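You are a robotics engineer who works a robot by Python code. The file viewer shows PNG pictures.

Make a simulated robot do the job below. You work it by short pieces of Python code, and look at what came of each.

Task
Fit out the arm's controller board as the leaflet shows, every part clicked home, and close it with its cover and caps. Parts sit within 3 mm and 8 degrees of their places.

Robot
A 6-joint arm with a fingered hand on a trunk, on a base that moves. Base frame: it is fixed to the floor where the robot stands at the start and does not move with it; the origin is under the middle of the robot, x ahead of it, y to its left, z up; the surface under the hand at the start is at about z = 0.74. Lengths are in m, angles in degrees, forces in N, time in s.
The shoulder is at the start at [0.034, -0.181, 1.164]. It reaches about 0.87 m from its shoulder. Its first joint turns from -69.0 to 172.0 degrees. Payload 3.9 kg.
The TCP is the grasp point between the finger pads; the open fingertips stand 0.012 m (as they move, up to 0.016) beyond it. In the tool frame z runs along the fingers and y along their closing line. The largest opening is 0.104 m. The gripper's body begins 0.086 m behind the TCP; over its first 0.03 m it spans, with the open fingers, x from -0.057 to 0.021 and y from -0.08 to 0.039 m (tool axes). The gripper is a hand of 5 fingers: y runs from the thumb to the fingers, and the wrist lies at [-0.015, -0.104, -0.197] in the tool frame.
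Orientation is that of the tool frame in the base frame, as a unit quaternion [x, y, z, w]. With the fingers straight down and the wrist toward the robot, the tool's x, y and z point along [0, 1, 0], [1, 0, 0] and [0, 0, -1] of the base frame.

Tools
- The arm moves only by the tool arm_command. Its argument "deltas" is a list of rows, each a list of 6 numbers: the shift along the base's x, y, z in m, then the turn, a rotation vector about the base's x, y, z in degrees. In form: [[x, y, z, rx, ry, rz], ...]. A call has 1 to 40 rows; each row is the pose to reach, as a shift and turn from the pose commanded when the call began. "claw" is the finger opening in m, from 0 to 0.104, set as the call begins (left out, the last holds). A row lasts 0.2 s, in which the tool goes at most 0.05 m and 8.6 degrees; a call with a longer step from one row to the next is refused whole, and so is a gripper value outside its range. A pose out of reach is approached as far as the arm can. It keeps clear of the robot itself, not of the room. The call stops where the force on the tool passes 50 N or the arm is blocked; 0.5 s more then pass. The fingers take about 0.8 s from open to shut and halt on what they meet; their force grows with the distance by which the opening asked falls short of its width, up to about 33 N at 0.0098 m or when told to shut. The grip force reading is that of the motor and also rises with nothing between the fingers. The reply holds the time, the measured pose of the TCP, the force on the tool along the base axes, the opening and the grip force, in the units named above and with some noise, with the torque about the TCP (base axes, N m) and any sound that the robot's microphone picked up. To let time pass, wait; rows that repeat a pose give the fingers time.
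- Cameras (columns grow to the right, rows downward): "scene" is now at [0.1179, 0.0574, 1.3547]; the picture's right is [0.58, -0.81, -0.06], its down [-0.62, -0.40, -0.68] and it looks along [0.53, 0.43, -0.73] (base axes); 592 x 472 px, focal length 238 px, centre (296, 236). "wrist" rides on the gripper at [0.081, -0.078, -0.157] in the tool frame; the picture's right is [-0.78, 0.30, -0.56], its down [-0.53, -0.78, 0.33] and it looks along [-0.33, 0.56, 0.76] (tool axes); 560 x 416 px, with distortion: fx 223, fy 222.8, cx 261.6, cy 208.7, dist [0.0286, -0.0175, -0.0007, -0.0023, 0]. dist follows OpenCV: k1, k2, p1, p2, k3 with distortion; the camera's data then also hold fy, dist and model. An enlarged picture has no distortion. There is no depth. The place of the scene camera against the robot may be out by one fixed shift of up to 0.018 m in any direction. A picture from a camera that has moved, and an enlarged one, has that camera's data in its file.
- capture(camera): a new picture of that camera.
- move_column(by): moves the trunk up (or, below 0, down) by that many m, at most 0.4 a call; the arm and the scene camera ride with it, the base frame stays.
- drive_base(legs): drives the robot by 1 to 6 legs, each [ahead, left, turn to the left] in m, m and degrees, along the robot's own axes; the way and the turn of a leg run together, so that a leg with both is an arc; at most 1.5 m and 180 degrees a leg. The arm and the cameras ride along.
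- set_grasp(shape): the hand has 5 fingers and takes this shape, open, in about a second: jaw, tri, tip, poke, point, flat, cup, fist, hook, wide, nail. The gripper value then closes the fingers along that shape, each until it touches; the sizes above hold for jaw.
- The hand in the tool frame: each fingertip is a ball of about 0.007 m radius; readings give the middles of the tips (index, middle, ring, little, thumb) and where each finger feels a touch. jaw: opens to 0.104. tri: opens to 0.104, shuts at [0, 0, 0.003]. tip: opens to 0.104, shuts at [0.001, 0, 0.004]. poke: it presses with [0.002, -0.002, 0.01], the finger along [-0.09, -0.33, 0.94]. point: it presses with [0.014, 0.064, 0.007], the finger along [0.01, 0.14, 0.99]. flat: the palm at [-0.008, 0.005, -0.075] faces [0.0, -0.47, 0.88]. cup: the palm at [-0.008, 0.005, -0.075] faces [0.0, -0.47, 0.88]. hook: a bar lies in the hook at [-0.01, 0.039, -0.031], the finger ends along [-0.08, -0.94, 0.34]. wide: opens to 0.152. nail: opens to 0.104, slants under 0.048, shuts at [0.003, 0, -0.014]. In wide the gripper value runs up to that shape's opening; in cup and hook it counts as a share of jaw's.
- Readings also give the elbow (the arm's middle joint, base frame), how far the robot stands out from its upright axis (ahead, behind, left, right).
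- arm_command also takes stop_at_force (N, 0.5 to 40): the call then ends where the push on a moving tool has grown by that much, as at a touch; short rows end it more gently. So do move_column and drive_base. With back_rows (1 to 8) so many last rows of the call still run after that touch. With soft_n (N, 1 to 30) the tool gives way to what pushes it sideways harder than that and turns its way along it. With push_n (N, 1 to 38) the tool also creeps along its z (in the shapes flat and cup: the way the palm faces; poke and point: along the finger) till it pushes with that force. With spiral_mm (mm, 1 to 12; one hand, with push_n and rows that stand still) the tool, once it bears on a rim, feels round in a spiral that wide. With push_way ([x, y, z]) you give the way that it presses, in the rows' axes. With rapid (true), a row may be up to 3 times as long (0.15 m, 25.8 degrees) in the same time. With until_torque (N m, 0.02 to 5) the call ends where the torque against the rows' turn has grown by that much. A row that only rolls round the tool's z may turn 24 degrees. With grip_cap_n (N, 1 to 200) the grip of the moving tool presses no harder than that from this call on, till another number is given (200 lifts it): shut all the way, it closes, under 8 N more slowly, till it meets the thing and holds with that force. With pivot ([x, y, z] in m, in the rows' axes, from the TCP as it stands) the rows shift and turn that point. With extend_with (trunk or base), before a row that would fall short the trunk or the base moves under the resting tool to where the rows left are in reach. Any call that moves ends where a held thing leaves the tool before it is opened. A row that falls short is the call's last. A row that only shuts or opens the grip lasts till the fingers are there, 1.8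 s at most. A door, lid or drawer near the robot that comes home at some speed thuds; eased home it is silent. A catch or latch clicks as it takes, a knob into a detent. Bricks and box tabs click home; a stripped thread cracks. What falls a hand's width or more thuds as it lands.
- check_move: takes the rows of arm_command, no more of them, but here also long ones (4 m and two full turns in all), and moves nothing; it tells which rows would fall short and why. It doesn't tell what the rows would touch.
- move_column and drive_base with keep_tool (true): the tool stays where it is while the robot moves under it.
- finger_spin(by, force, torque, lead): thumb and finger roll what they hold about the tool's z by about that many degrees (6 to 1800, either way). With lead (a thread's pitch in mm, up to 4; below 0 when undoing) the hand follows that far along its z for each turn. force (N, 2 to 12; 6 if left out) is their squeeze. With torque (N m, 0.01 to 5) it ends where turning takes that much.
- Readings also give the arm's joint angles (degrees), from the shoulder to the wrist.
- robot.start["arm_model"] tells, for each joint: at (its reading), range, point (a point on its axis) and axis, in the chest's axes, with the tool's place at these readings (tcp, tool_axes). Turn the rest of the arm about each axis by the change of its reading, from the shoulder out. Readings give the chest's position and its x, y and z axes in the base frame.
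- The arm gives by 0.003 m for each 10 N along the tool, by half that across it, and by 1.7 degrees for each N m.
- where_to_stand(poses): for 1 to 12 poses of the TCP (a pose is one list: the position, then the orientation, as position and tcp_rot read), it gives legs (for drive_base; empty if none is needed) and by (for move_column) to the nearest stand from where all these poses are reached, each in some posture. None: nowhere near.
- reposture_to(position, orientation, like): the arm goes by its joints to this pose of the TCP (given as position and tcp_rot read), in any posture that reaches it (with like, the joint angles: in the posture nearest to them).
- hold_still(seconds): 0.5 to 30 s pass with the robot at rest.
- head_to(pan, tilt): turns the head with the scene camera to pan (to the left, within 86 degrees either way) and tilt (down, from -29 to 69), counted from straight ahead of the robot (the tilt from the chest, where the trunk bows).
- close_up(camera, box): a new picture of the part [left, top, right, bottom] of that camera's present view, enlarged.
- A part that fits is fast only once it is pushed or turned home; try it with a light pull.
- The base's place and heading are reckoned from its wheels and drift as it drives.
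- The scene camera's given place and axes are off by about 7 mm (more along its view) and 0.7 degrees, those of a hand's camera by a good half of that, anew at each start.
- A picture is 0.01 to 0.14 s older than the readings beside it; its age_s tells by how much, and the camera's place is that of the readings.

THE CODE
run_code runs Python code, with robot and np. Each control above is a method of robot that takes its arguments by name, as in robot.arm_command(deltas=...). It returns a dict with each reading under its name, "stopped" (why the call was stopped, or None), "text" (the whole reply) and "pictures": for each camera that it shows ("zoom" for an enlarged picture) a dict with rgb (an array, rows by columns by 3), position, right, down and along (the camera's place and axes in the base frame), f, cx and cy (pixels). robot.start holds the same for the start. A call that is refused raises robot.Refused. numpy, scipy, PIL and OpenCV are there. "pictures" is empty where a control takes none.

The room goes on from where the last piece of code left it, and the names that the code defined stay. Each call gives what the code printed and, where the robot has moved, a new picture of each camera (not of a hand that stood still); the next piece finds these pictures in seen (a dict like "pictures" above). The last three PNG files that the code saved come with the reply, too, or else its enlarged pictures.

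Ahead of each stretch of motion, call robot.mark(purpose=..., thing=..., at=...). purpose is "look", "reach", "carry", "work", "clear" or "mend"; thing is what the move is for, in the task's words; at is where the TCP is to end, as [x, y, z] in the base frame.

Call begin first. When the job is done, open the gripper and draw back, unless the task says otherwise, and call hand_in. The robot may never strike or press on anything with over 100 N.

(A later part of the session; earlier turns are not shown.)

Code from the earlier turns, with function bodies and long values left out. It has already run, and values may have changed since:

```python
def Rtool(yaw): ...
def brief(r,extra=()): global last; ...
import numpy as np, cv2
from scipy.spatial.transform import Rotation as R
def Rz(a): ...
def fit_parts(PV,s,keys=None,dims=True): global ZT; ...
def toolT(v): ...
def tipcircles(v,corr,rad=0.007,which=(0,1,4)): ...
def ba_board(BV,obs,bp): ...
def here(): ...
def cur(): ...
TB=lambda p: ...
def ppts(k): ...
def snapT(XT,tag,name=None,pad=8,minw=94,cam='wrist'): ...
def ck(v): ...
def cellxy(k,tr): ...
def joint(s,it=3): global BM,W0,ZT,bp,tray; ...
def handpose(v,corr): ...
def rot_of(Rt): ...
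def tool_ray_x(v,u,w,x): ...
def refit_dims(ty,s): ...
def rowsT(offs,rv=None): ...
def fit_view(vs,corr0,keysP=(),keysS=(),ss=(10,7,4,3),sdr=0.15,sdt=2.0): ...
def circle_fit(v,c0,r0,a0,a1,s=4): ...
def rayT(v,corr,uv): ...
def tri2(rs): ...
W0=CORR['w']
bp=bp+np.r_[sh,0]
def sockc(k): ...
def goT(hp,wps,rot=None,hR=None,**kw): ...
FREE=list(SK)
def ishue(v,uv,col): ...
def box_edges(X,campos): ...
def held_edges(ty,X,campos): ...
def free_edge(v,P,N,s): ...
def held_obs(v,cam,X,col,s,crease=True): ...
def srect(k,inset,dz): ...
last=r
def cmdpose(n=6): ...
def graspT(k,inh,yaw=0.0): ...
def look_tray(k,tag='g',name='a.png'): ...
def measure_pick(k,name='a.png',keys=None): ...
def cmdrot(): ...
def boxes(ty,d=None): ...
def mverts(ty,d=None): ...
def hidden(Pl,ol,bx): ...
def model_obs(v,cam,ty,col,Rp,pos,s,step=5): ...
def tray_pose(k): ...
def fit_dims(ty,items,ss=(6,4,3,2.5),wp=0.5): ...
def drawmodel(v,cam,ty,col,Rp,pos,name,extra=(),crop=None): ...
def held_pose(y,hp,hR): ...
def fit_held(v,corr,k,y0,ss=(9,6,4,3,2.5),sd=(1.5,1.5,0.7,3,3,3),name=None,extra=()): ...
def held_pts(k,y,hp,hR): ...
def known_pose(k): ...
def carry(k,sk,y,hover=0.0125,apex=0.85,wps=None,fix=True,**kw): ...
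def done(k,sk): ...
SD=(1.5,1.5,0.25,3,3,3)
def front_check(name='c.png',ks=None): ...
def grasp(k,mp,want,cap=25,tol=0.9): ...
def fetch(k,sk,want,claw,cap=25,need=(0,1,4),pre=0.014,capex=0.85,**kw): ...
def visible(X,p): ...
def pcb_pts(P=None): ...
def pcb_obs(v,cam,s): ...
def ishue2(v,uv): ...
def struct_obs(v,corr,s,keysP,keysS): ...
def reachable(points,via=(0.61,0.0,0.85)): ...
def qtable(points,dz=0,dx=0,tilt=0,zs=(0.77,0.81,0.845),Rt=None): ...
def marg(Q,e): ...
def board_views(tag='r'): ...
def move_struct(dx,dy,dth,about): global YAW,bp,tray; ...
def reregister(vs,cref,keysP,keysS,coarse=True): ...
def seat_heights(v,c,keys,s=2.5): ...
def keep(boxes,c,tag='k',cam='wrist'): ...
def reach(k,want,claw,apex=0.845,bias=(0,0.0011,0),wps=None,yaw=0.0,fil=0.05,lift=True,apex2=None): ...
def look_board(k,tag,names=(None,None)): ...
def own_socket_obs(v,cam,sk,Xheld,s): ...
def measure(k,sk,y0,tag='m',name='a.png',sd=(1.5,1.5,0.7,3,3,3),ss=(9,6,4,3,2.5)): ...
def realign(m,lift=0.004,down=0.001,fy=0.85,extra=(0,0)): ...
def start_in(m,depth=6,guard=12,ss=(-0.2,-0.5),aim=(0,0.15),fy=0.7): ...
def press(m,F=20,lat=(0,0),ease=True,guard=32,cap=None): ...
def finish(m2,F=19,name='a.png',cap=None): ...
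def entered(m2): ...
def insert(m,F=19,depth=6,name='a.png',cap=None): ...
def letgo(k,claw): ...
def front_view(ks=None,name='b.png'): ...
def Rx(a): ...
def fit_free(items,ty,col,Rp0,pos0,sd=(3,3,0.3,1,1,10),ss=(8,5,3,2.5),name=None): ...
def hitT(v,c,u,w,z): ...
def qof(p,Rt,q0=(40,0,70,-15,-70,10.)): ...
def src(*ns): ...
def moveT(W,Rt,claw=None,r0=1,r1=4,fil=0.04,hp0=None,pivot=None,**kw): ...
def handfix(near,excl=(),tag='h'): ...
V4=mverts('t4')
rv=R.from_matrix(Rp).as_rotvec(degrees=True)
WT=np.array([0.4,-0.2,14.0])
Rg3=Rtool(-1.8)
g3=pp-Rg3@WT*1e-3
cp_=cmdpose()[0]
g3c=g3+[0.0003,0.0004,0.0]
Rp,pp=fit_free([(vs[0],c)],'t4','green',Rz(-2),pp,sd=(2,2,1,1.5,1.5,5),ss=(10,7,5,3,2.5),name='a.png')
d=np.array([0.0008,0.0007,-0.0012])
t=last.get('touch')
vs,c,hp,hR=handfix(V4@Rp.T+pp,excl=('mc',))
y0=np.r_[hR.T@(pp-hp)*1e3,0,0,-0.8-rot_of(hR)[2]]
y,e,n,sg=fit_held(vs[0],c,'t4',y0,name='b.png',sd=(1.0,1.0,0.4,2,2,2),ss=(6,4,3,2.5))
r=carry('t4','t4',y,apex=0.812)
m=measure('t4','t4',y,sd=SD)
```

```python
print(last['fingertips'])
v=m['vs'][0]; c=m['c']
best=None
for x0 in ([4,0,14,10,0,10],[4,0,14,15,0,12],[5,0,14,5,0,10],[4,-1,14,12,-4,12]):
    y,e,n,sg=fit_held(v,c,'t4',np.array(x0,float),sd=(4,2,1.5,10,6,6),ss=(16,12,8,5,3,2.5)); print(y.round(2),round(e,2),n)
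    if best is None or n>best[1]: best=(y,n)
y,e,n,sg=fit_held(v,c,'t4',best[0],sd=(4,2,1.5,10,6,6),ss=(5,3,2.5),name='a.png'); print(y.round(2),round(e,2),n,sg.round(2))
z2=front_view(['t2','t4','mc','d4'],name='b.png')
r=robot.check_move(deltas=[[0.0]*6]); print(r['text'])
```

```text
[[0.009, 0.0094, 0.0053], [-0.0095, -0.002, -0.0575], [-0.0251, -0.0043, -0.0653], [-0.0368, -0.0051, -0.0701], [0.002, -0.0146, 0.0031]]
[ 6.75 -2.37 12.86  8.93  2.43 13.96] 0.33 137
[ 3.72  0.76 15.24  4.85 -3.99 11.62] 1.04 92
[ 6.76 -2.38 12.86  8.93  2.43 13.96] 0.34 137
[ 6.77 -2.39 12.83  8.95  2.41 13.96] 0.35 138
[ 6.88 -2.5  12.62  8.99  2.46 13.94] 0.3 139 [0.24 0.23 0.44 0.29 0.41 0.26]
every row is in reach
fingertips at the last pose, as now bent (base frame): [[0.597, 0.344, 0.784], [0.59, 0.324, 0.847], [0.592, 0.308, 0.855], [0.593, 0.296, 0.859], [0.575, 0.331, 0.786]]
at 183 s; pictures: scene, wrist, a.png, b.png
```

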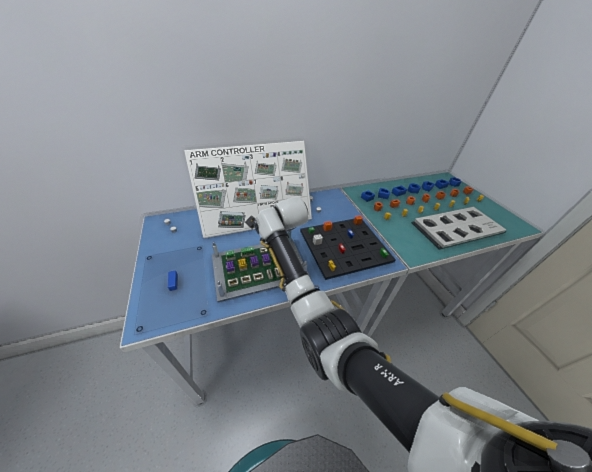

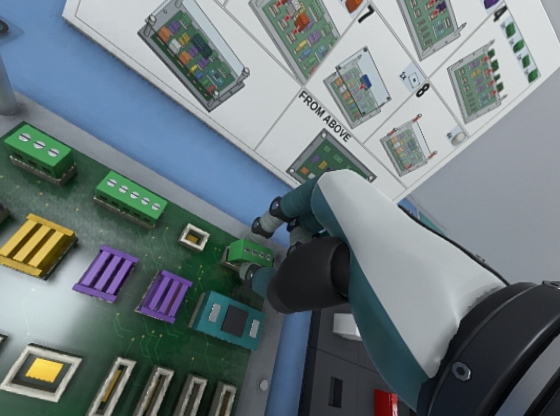

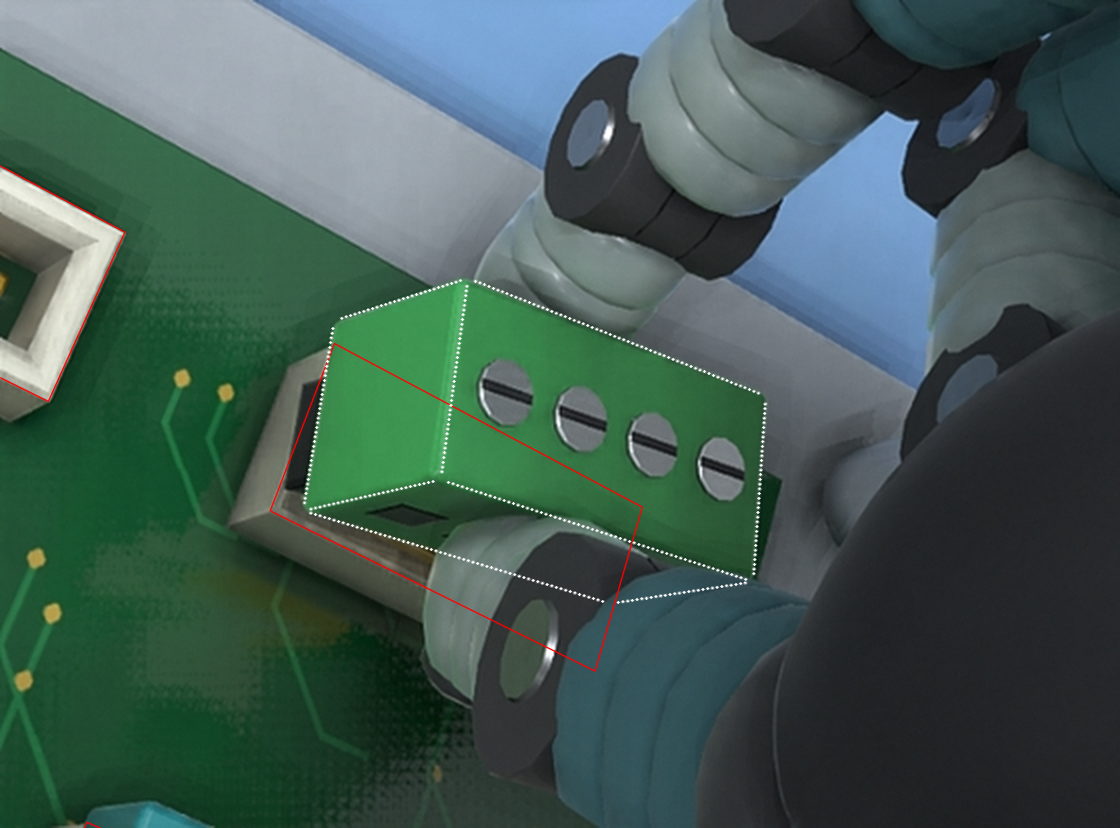

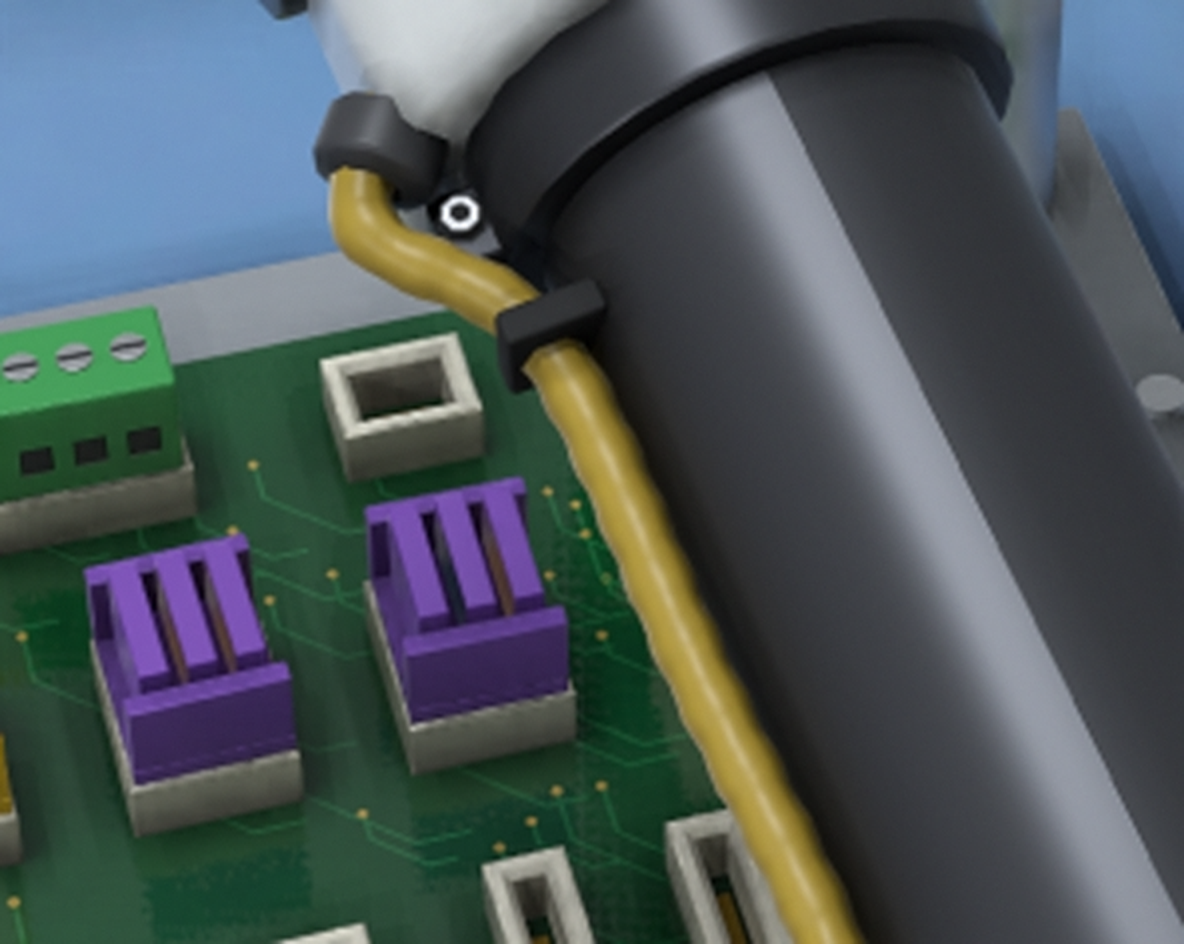

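```python
robot.mark(purpose='mend',thing='4-pole terminal, ease the pinch so it sits straight',at=[float(x) for x in TB(m['hp'])])
r=robot.arm_command(deltas=[[0.0]*6]*3,grip_cap_n=10); brief(r); print(r['fingertips'])
def held_search(k,sk,starts,name='a.png'):
    vs=look_board(sk,'m'); fr=[j for j in FREE if j!=sk]
    c,e,n,inl=fit_view(vs,W0,[],fr,ss=(14,9,5,3),sdt=2.5); best=None
    for x0 in starts:
        y,e,n,sg=fit_held(vs[0],c,k,np.array(x0,float),sd=(4,2,1.5,10,6,6),ss=(16,12,8,5,3,2.5)); print(y.round(2),round(e,2),n)
        if best is None or n/(0.3+e)>best[1]: best=(y,n/(0.3+e))
    return measure(k,sk,best[0],sd=(2,2,1,5,4,4),name=name)
m=held_search('t4','t4',[[0,-1,14,0,0,2],[1,-1,13.5,8,0,3],[3,-1.5,13,8,2,7],[6.8,-2.4,12.8,9,2.4,14]])
```

```text
t 184.4 T [0.6618 0.1476 0.7898] rot [-0.  -0.2 -1.9] F [0.3, 0.8, 0.1] gap 0.0091 gf 10.3 q [43.4, 6.1, 0.0, 68.4, -2.1, -69.9, 11.1] stop None
    mean force : [-0.12, -0.12, -0.36]
    touch : [[0.0019, 0.0065, 0.004], None, None, None, [0.0042, -0.0098, 0.0035]]
    joints allow a turn about the tool's z of : [70.0, -60.0]
[[0.0007, 0.0112, 0.0039], [-0.0095, -0.002, -0.0575], [-0.0255, -0.0038, -0.0662], [-0.0368, -0.0051, -0.0701], [0.0044, -0.0137, 0.0028]]
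[  2.74   5.    12.22   0.52 -21.01  14.97] 0.96 34
[-4.5  -0.98 13.09 -5.28 12.48  9.58] 1.1 30
[  4.29  -1.37  13.28   6.57  -0.79 -16.12] 0.5 127
[ 6.24 -2.4  11.18  8.55 10.06 13.67] 0.96 47
view [-0.28 -0.08 -0.38  0.31 -4.53  6.04] 0.22 231 0.99 | hand [0.661  0.1461 0.7888] [-0.1 -0.1 -1.8] hand-cmd [ 0.2 -0.6 -0.4] own rim [-0.04  0.  ] 16
   held [  4.27  -1.39  13.26   6.49  -0.87 -16.29] 0.41 127 | body-socket [-0.57  4.08 13.49] plug [-0.28  4.93  5.54] tilt [  6.4  -1.1 -18.7]
at 184 s; pictures: scene, wrist, a.png
```

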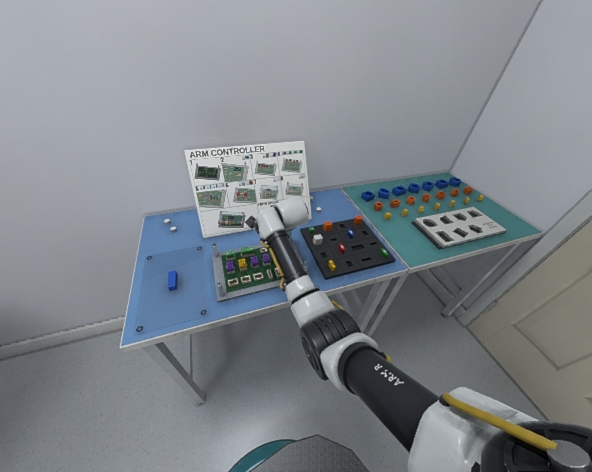

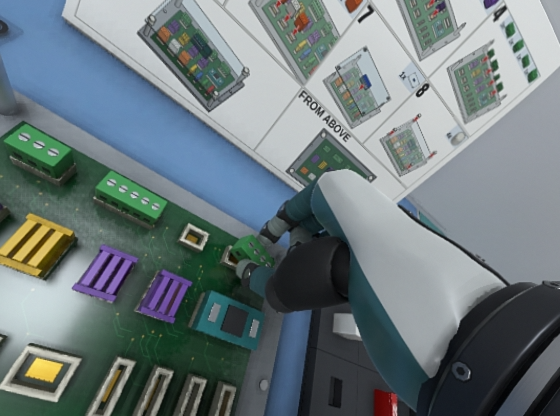

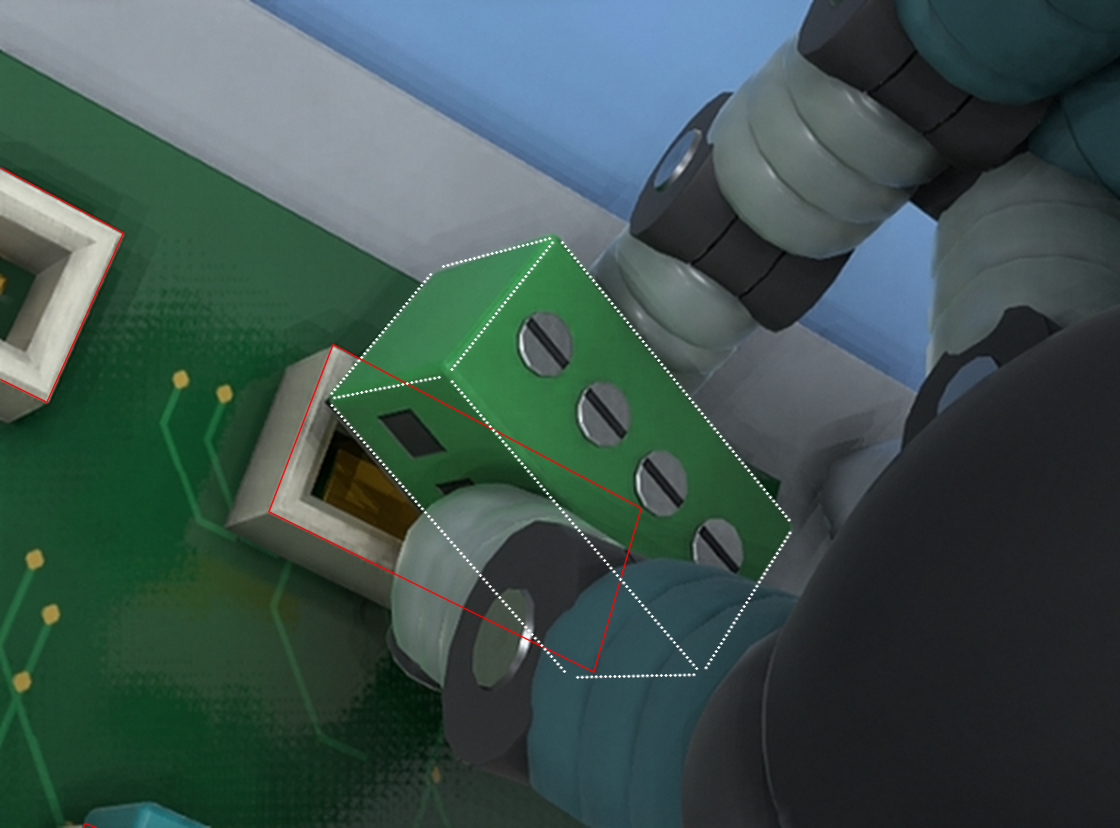

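```python
def align(m,h=3.0,name='a.png'):
    """turn and shift so that the plug hangs square h mm over the socket's mouth"""
    e=(m['plug']-[0,0,h])*1e-3; rv=-m['tilt']; piv=m['hR']@m['y'][:3]*1e-3+[0,0,-0.008]
    n=max(2,int(np.ceil(np.linalg.norm(rv)/5.5)))
    rows=[[float(x) for x in np.r_[TB([-e[0]*f,-e[1]*f,-e[2]*f**2]),TB(rv*f)]] for f in np.linspace(0,1,n+1)[1:]]
    r=robot.arm_command(deltas=rows,pivot=[float(x) for x in TB(piv)]); brief(r); print(r['fingertips'])
    return measure(m['k'],m['sk'],m['y'],sd=(2,2,1,5,4,4),name=name,ss=(12,9,6,4,3,2.5))
robot.mark(purpose='mend',thing='4-pole terminal into its socket',at=[float(x) for x in TB(m['hp']-m['err']*1e-3)])
m=align(m)
```

```text
t 185.7 T [0.6627 0.1451 0.7881] rot [-6.1  0.8 16.7] F [0.3, -0.6, 0.1] gap 0.0094 gf 10.3 q [45.1, 7.8, 0.0, 67.1, 6.2, -71.1, -10.5] stop None
    touch : [[0.0012, 0.0063, 0.0042], None, None, None, [0.0012, -0.0093, 0.0025]]
    joints allow a turn about the tool's z of : [90.0, -50.0]
[[0.0013, 0.0129, 0.0043], [-0.0095, -0.002, -0.0575], [-0.0255, -0.0038, -0.0662], [-0.0368, -0.0051, -0.0701], [0.0021, -0.0136, 0.003]]
view [-0.3   0.01 -0.34 -0.68 -3.76  6.85] 0.29 464 0.92 | hand [0.6618 0.1441 0.788 ] [-6.3  0.6 16.8] hand-cmd [-0.4 -0.1  1. ] own rim [-0.07 -0.05] 19
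   held [ 1.79 -1.69 13.51  2.92  2.03 -5.66] 0.37 134 | body-socket [-0.63 -2.54 12.38] plug [-0.96 -3.1   4.41] tilt [-3.8  2.7 10.3]
at 186 s; pictures: scene, wrist, a.png
```

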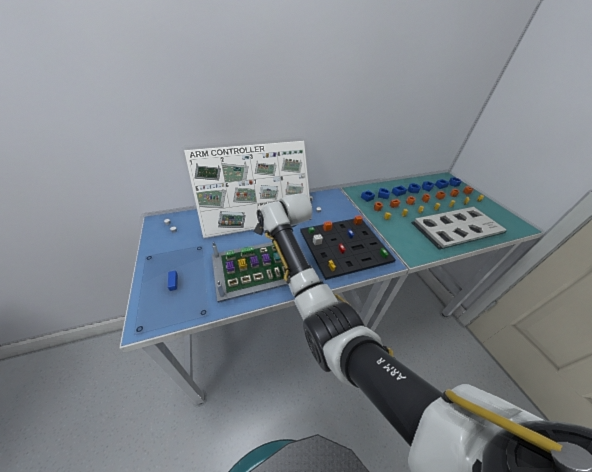

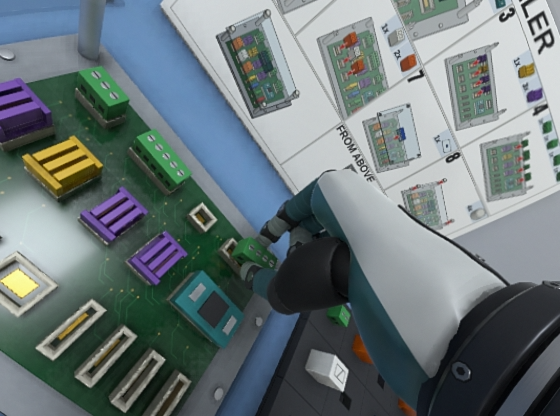

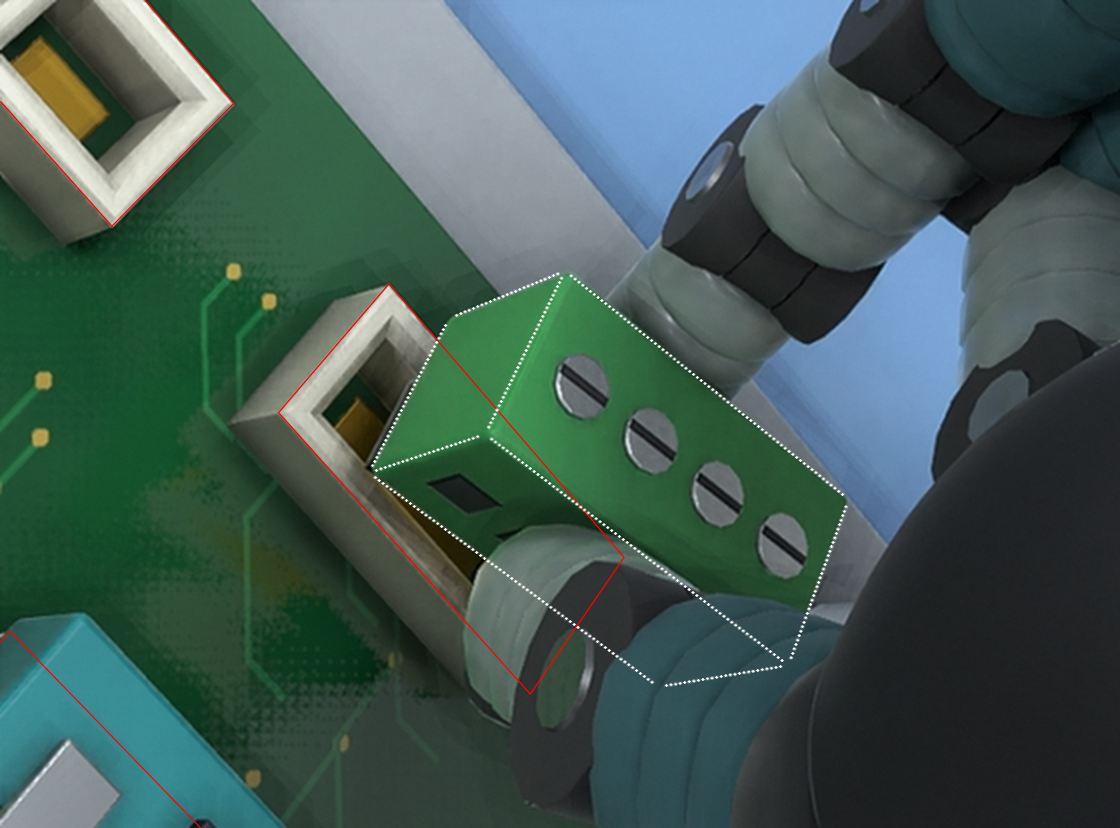

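```python
r=robot.hold_still(seconds=1.0); brief(r); print(r['fingertips'])
m=measure('t4','t4',m['y']*[0.7,1,1,0.7,0.7,0.6],sd=(2,2,1,5,4,4),ss=(12,9,6,4,3,2.5))
```

```text
t 186.7 T [0.6629 0.1447 0.7878] rot [-6.1  0.9 16.7] F [0.2, 0.2, 0.5] gap 0.0109 gf 10.0 q [45.2, 7.8, 0.0, 66.9, 6.4, -71.1, -10.6] stop None
    mean force : [-0.3, 0.02, -0.15]
    touch : [[0.0009, 0.0086, 0.0037], None, None, None, [-0.0011, -0.0078, 0.0027]]
[[0.0015, 0.0117, 0.0034], [-0.0095, -0.002, -0.0575], [-0.0255, -0.0038, -0.0662], [-0.0368, -0.0051, -0.0701], [-0.0009, -0.0139, 0.0023]]
view [-0.33  0.02 -0.26  0.66 -3.83  7.21] 0.31 487 0.91 | hand [0.662  0.1437 0.7879] [-6.3  0.7 16.8] hand-cmd [-0.7 -0.8  1.1] own rim [-0.06 -0.04] 19
   held [ 0.56 -1.23 13.47  2.17  2.38  5.31] 0.24 138 | body-socket [ 0.36 -3.91 12.4 ] plug [-0.02 -4.61  4.44] tilt [-4.4  3.6 21.3]
at 187 s; pictures: scene, wrist, a.png
```

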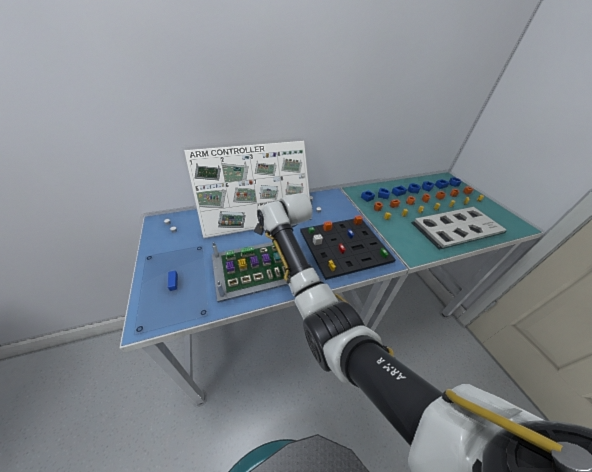

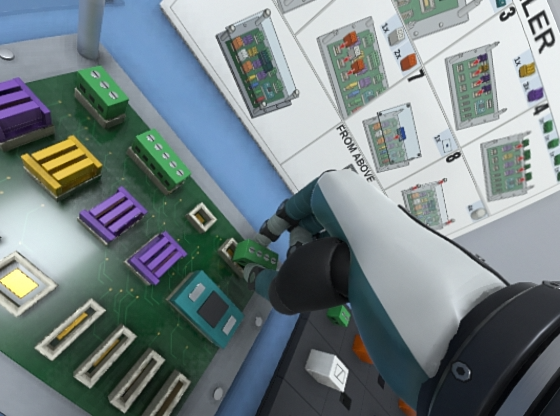

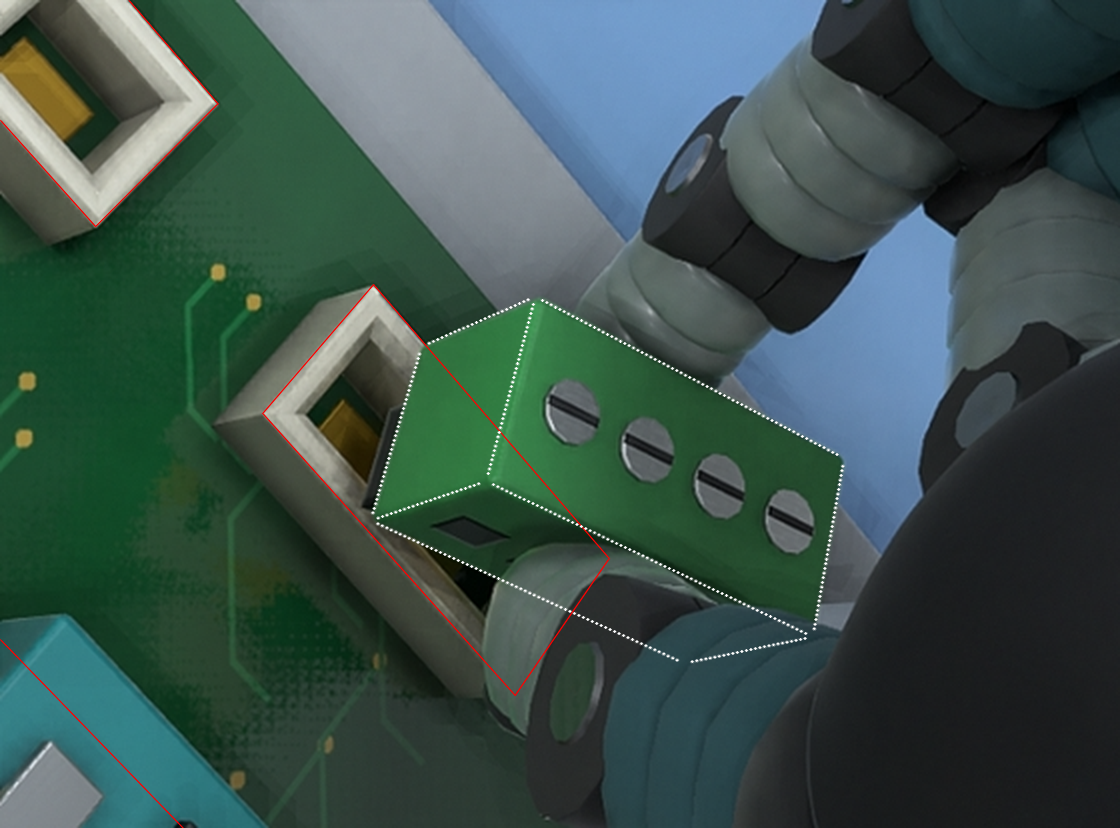

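```python
m2=dict(m); m2['tilt']=m['tilt']-np.array([0,0.8,3.0])
m=align(m2,h=3.2)
```

```text
t 188.0 T [0.6599 0.1478 0.7869] rot [-2.3 -1.1 -1.8] F [0.0, 0.1, -0.2] gap 0.0108 gf 9.6 q [42.6, 5.0, 0.0, 68.6, -5.2, -68.7, 11.0] stop None
    touch : [[0.0016, 0.0079, 0.0038], None, None, None, [0.0001, -0.0093, 0.0029]]
    joints allow a turn about the tool's z of : [70.0, -70.0]
[[0.0024, 0.0108, 0.0032], [-0.0095, -0.002, -0.0575], [-0.0255, -0.0038, -0.0662], [-0.0368, -0.0051, -0.0701], [0.0003, -0.0137, 0.0033]]
view [-0.23 -0.06 -0.32 -0.43 -3.95  5.95] 0.31 273 0.96 | hand [0.6601 0.1472 0.7862] [-2.3 -1.2 -1.7] hand-cmd [-1.5  0.4  0.4] own rim [-0.    0.04] 17
   held [ 1.54 -1.55 13.2   5.47  0.68  4.95] 0.35 134 | body-socket [-1.44  1.88 10.82] plug [-1.38  2.32  2.83] tilt [ 3.1 -0.5  2.6]
at 188 s; pictures: scene, wrist, a.png
```

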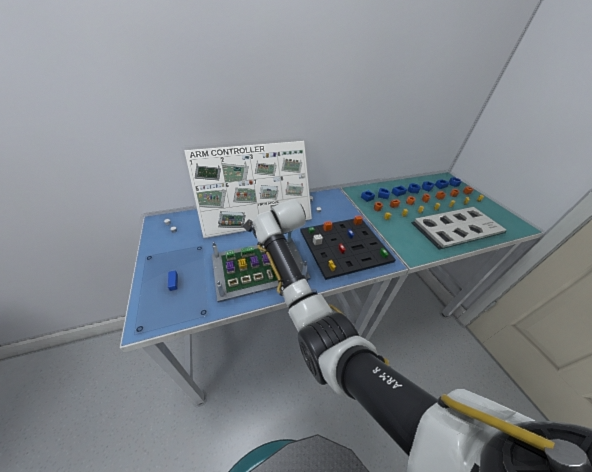

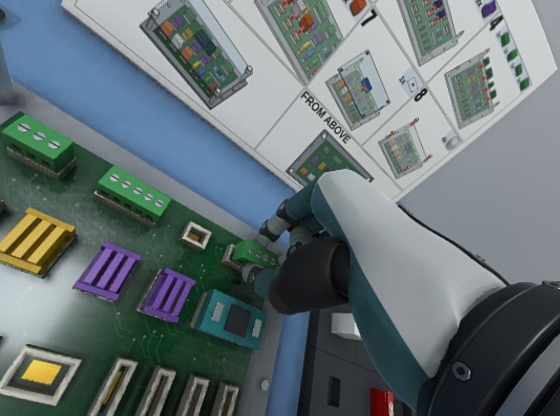

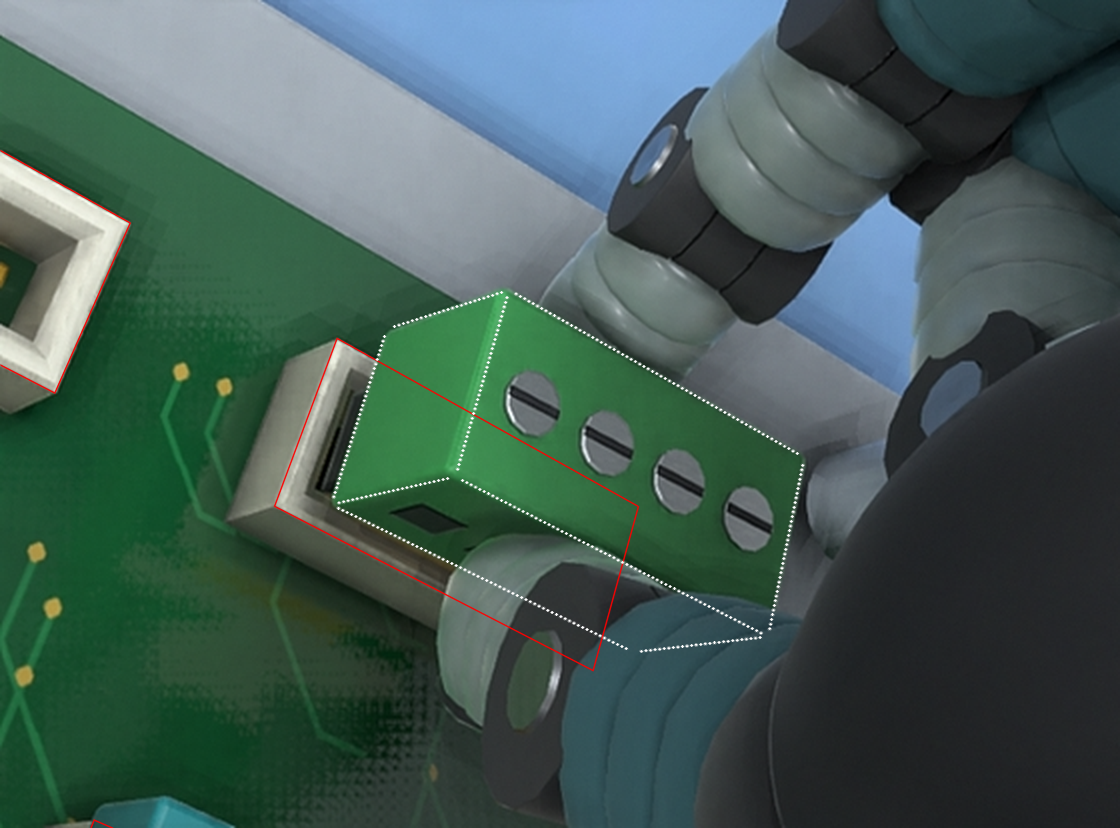

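```python
m2=dict(m); m2['plug']=m['plug']-np.array([0,0.3,0]); m2['tilt']=m['tilt']*[0.8,1,1]
r=start_in(m2,depth=5.5,guard=8,fy=0.6); print(r['fingertips'])
m=measure('t4','t4',m['y'],sd=(2,2,1,5,4,4),ss=(12,9,6,4,3,2.5))
```

```text
t 189.5 T [0.6633 0.1465 0.7772] rot [-4.6 -1.5 -3.1] F [-0.4, -0.2, 0.2] gap 0.011 gf 10.0 q [42.5, 4.0, 0.0, 66.3, -9.4, -66.6, 12.4] stop None
    touch : [[0.0012, 0.0077, 0.0044], None, None, None, [-0.0004, -0.0086, 0.0024]]
    joints allow a turn about the tool's z of : [70.0, -70.0]
F table [-0.4 -0.1  0.2]
[[0.0024, 0.0108, 0.0032], [-0.0095, -0.002, -0.0575], [-0.0255, -0.0038, -0.0662], [-0.0368, -0.0051, -0.0701], [0.0003, -0.0137, 0.0033]]
view [-0.43  0.06 -0.68  0.3  -5.23  6.69] 0.87 1197 0.56 | hand [0.662  0.1458 0.7777] [-5.  -1.4 -3. ] hand-cmd [-0.3 -0.5  0.2] own rim [0.08 0.11] 16
   held [ 1.87 -2.05 12.94  3.94  2.31  3.89] 0.4 110 | body-socket [0.04 0.25 2.56] plug [-0.09  0.1  -5.44] tilt [-1.   0.9  0.2]
at 189 s; pictures: scene, wrist, a.png
```

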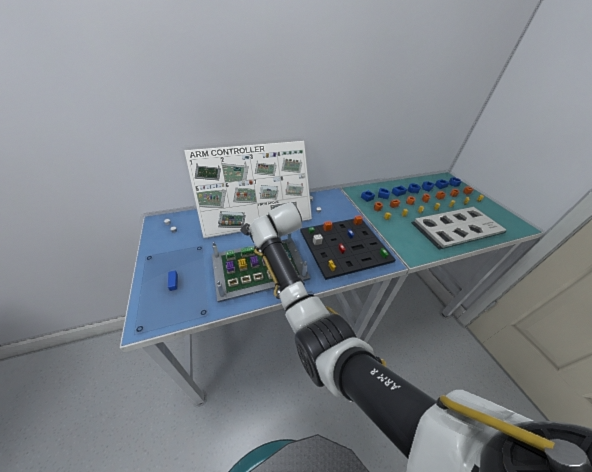

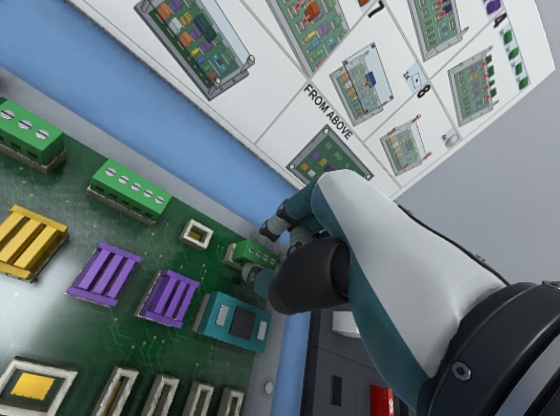

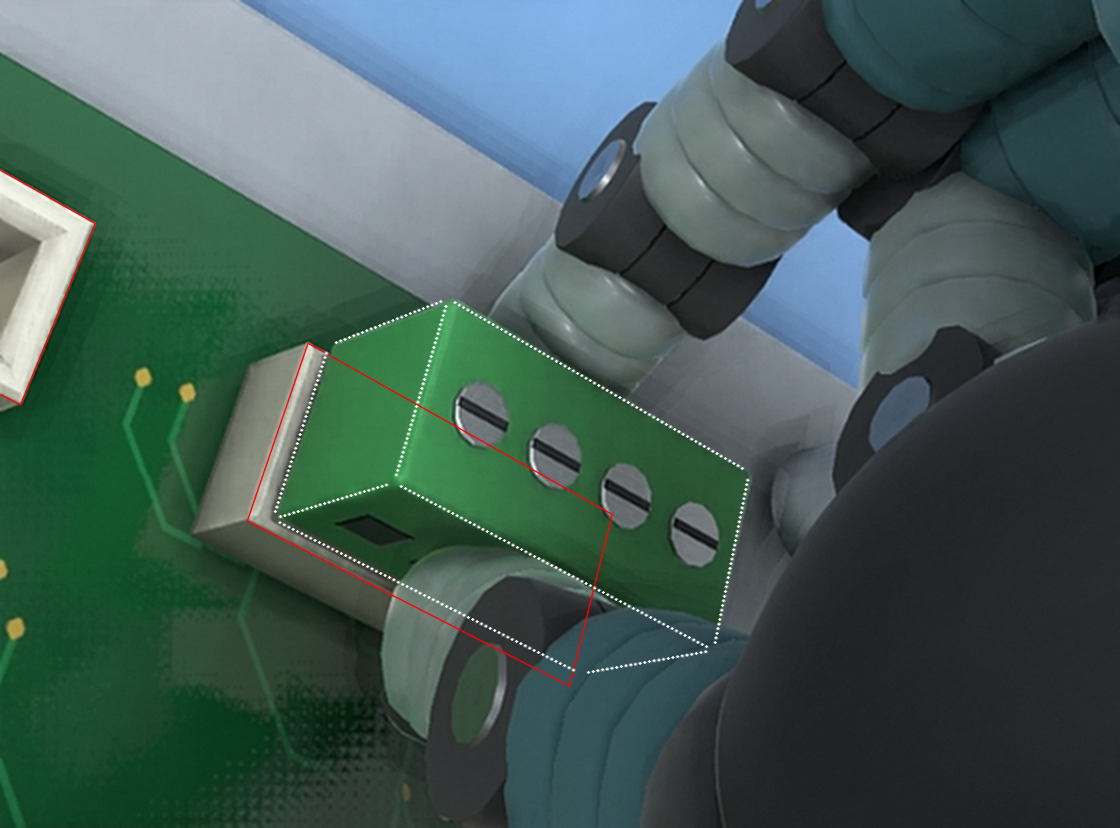

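```python
m,ok=finish(m,F=17,cap=12); print(last['fingertips'])
```

```text
t 191.6 T [0.6634 0.1474 0.7763] rot [-4.5 -1.9 -3.1] F [-1.6, -0.1, 3.2] gap 0.0097 gf 12.2 q [42.5, 4.0, 0.0, 66.0, -9.3, -66.1, 12.5] stop None
    touch : [[0.0012, 0.0076, 0.004], None, None, None, [0.0014, -0.0091, 0.0028]]
    joints allow a turn about the tool's z of : [70.0, -70.0]
    heard : snap
F table [-1.6  0.4  3.2]
view [-0.58  0.23 -0.74 -0.32 -4.5   6.22] 0.87 1223 0.55 | hand [0.6622 0.1456 0.7761] [-5.1 -1.5 -3. ] hand-cmd [ 0.2 -1.3  1.9] own rim [0.18 0.07] 15
   held [ 1.51 -1.95 13.3   4.12  1.9   2.61] 0.28 136 | body-socket [ 0.3  -0.35  0.64] plug [ 0.24 -0.49 -7.36] tilt [-1.   0.4 -1.1]
HOME
[[0.0009, 0.0113, 0.0043], [-0.0093, -0.0011, -0.0598], [-0.0255, -0.0038, -0.0662], [-0.0368, -0.0051, -0.0701], [0.0003, -0.0137, 0.0033]]
at 192 s; pictures: scene, wrist, a.png
```

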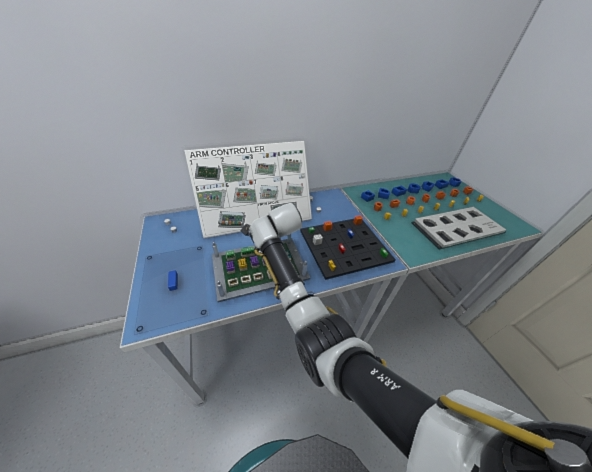

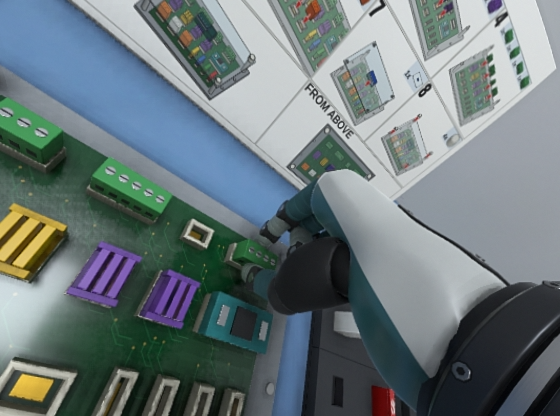

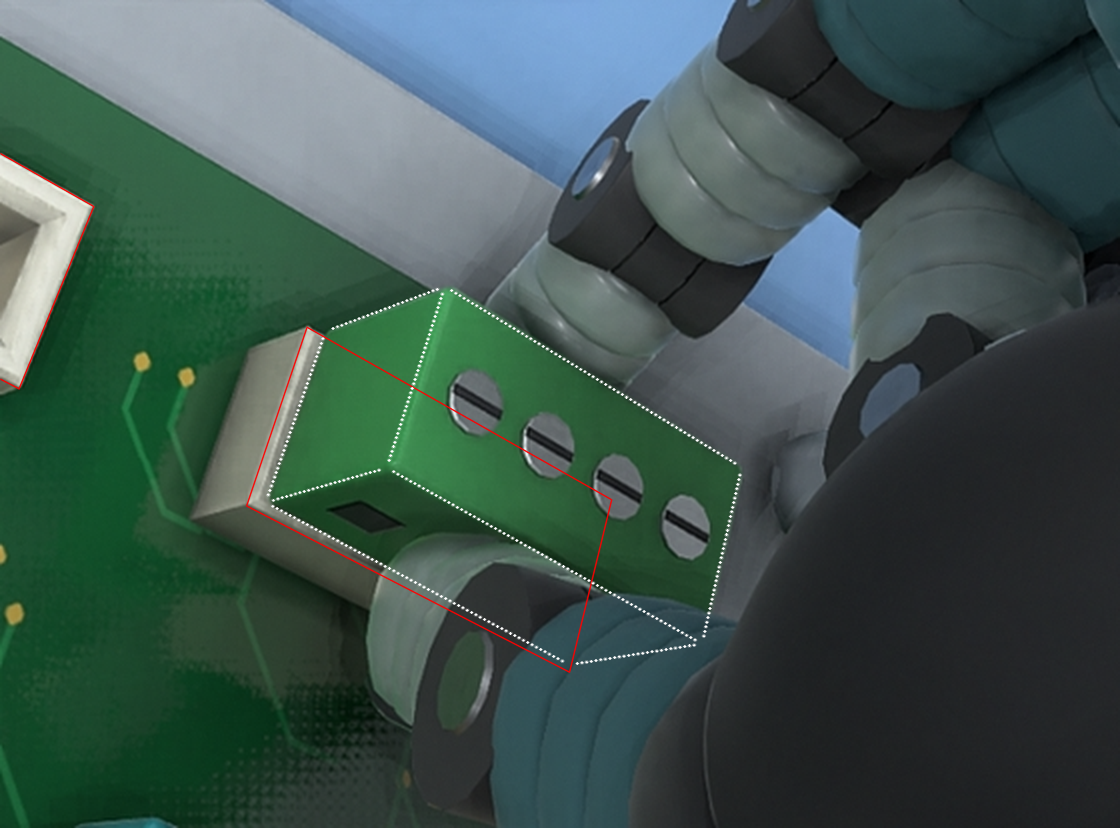

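```python
r=letgo('t4',0.028); done('t4','t4')
assert not last.get('touch') or not any(last['touch'])
WT2=[0.4,-0.3,14.0]
r=reach('t2',WT2,0.028,bias=(0.0004,0.0005,0.014))
mp=measure_pick('t2',name='c.png')
v=front_view(['t5','t2','t4','mc','d4'],name='b.png')
```

```text
t 192.9 T [0.6631 0.1462 0.7738] rot [-4.4 -1.7 -3.1] F [-0.8, -0.4, -0.9] gap 0.0286 gf 0.1 q [42.3, 4.0, 0.0, 66.2, -9.4, -66.1, 12.5] stop None
    mean force : [0.1, -0.02, 0.92]
    joints allow a turn about the tool's z of : [70.0, -70.0]
[[0.0004, 0.0215, 0.0042], [-0.0092, -0.0028, -0.0487], [-0.0253, -0.0056, -0.0582], [-0.0368, -0.0074, -0.0643], [-0.0002, -0.0222, 0.0032]]
t 195.2 T [0.7103 0.0012 0.7827] rot [-0.   0.3  0.7] F [0.2, 0.0, -0.6] gap 0.0286 gf 0.0 q [59.2, 20.7, 0.0, 36.8, 16.0, -55.7, -6.9] stop None
    joints allow a turn about the tool's z of : [40.0, -10.0]
[[0.0004, 0.0215, 0.0042], [-0.0095, -0.0032, -0.0469], [-0.0257, -0.0077, -0.0542], [-0.0363, -0.0079, -0.0611], [-0.0002, -0.0222, 0.0032]]
view [ 0.04 -0.19 -0.11  1.2  -2.58  5.  ] 0.45 170 0.8 | hand [ 0.7098 -0.      0.7838] [ 0.3 -0.1  0.7] part in tool [ 1.78 -0.9  28.73] hand-cmd [ 0.1 -1.9  0.7]
at 195 s; pictures: scene, wrist, c.png, b.png
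```

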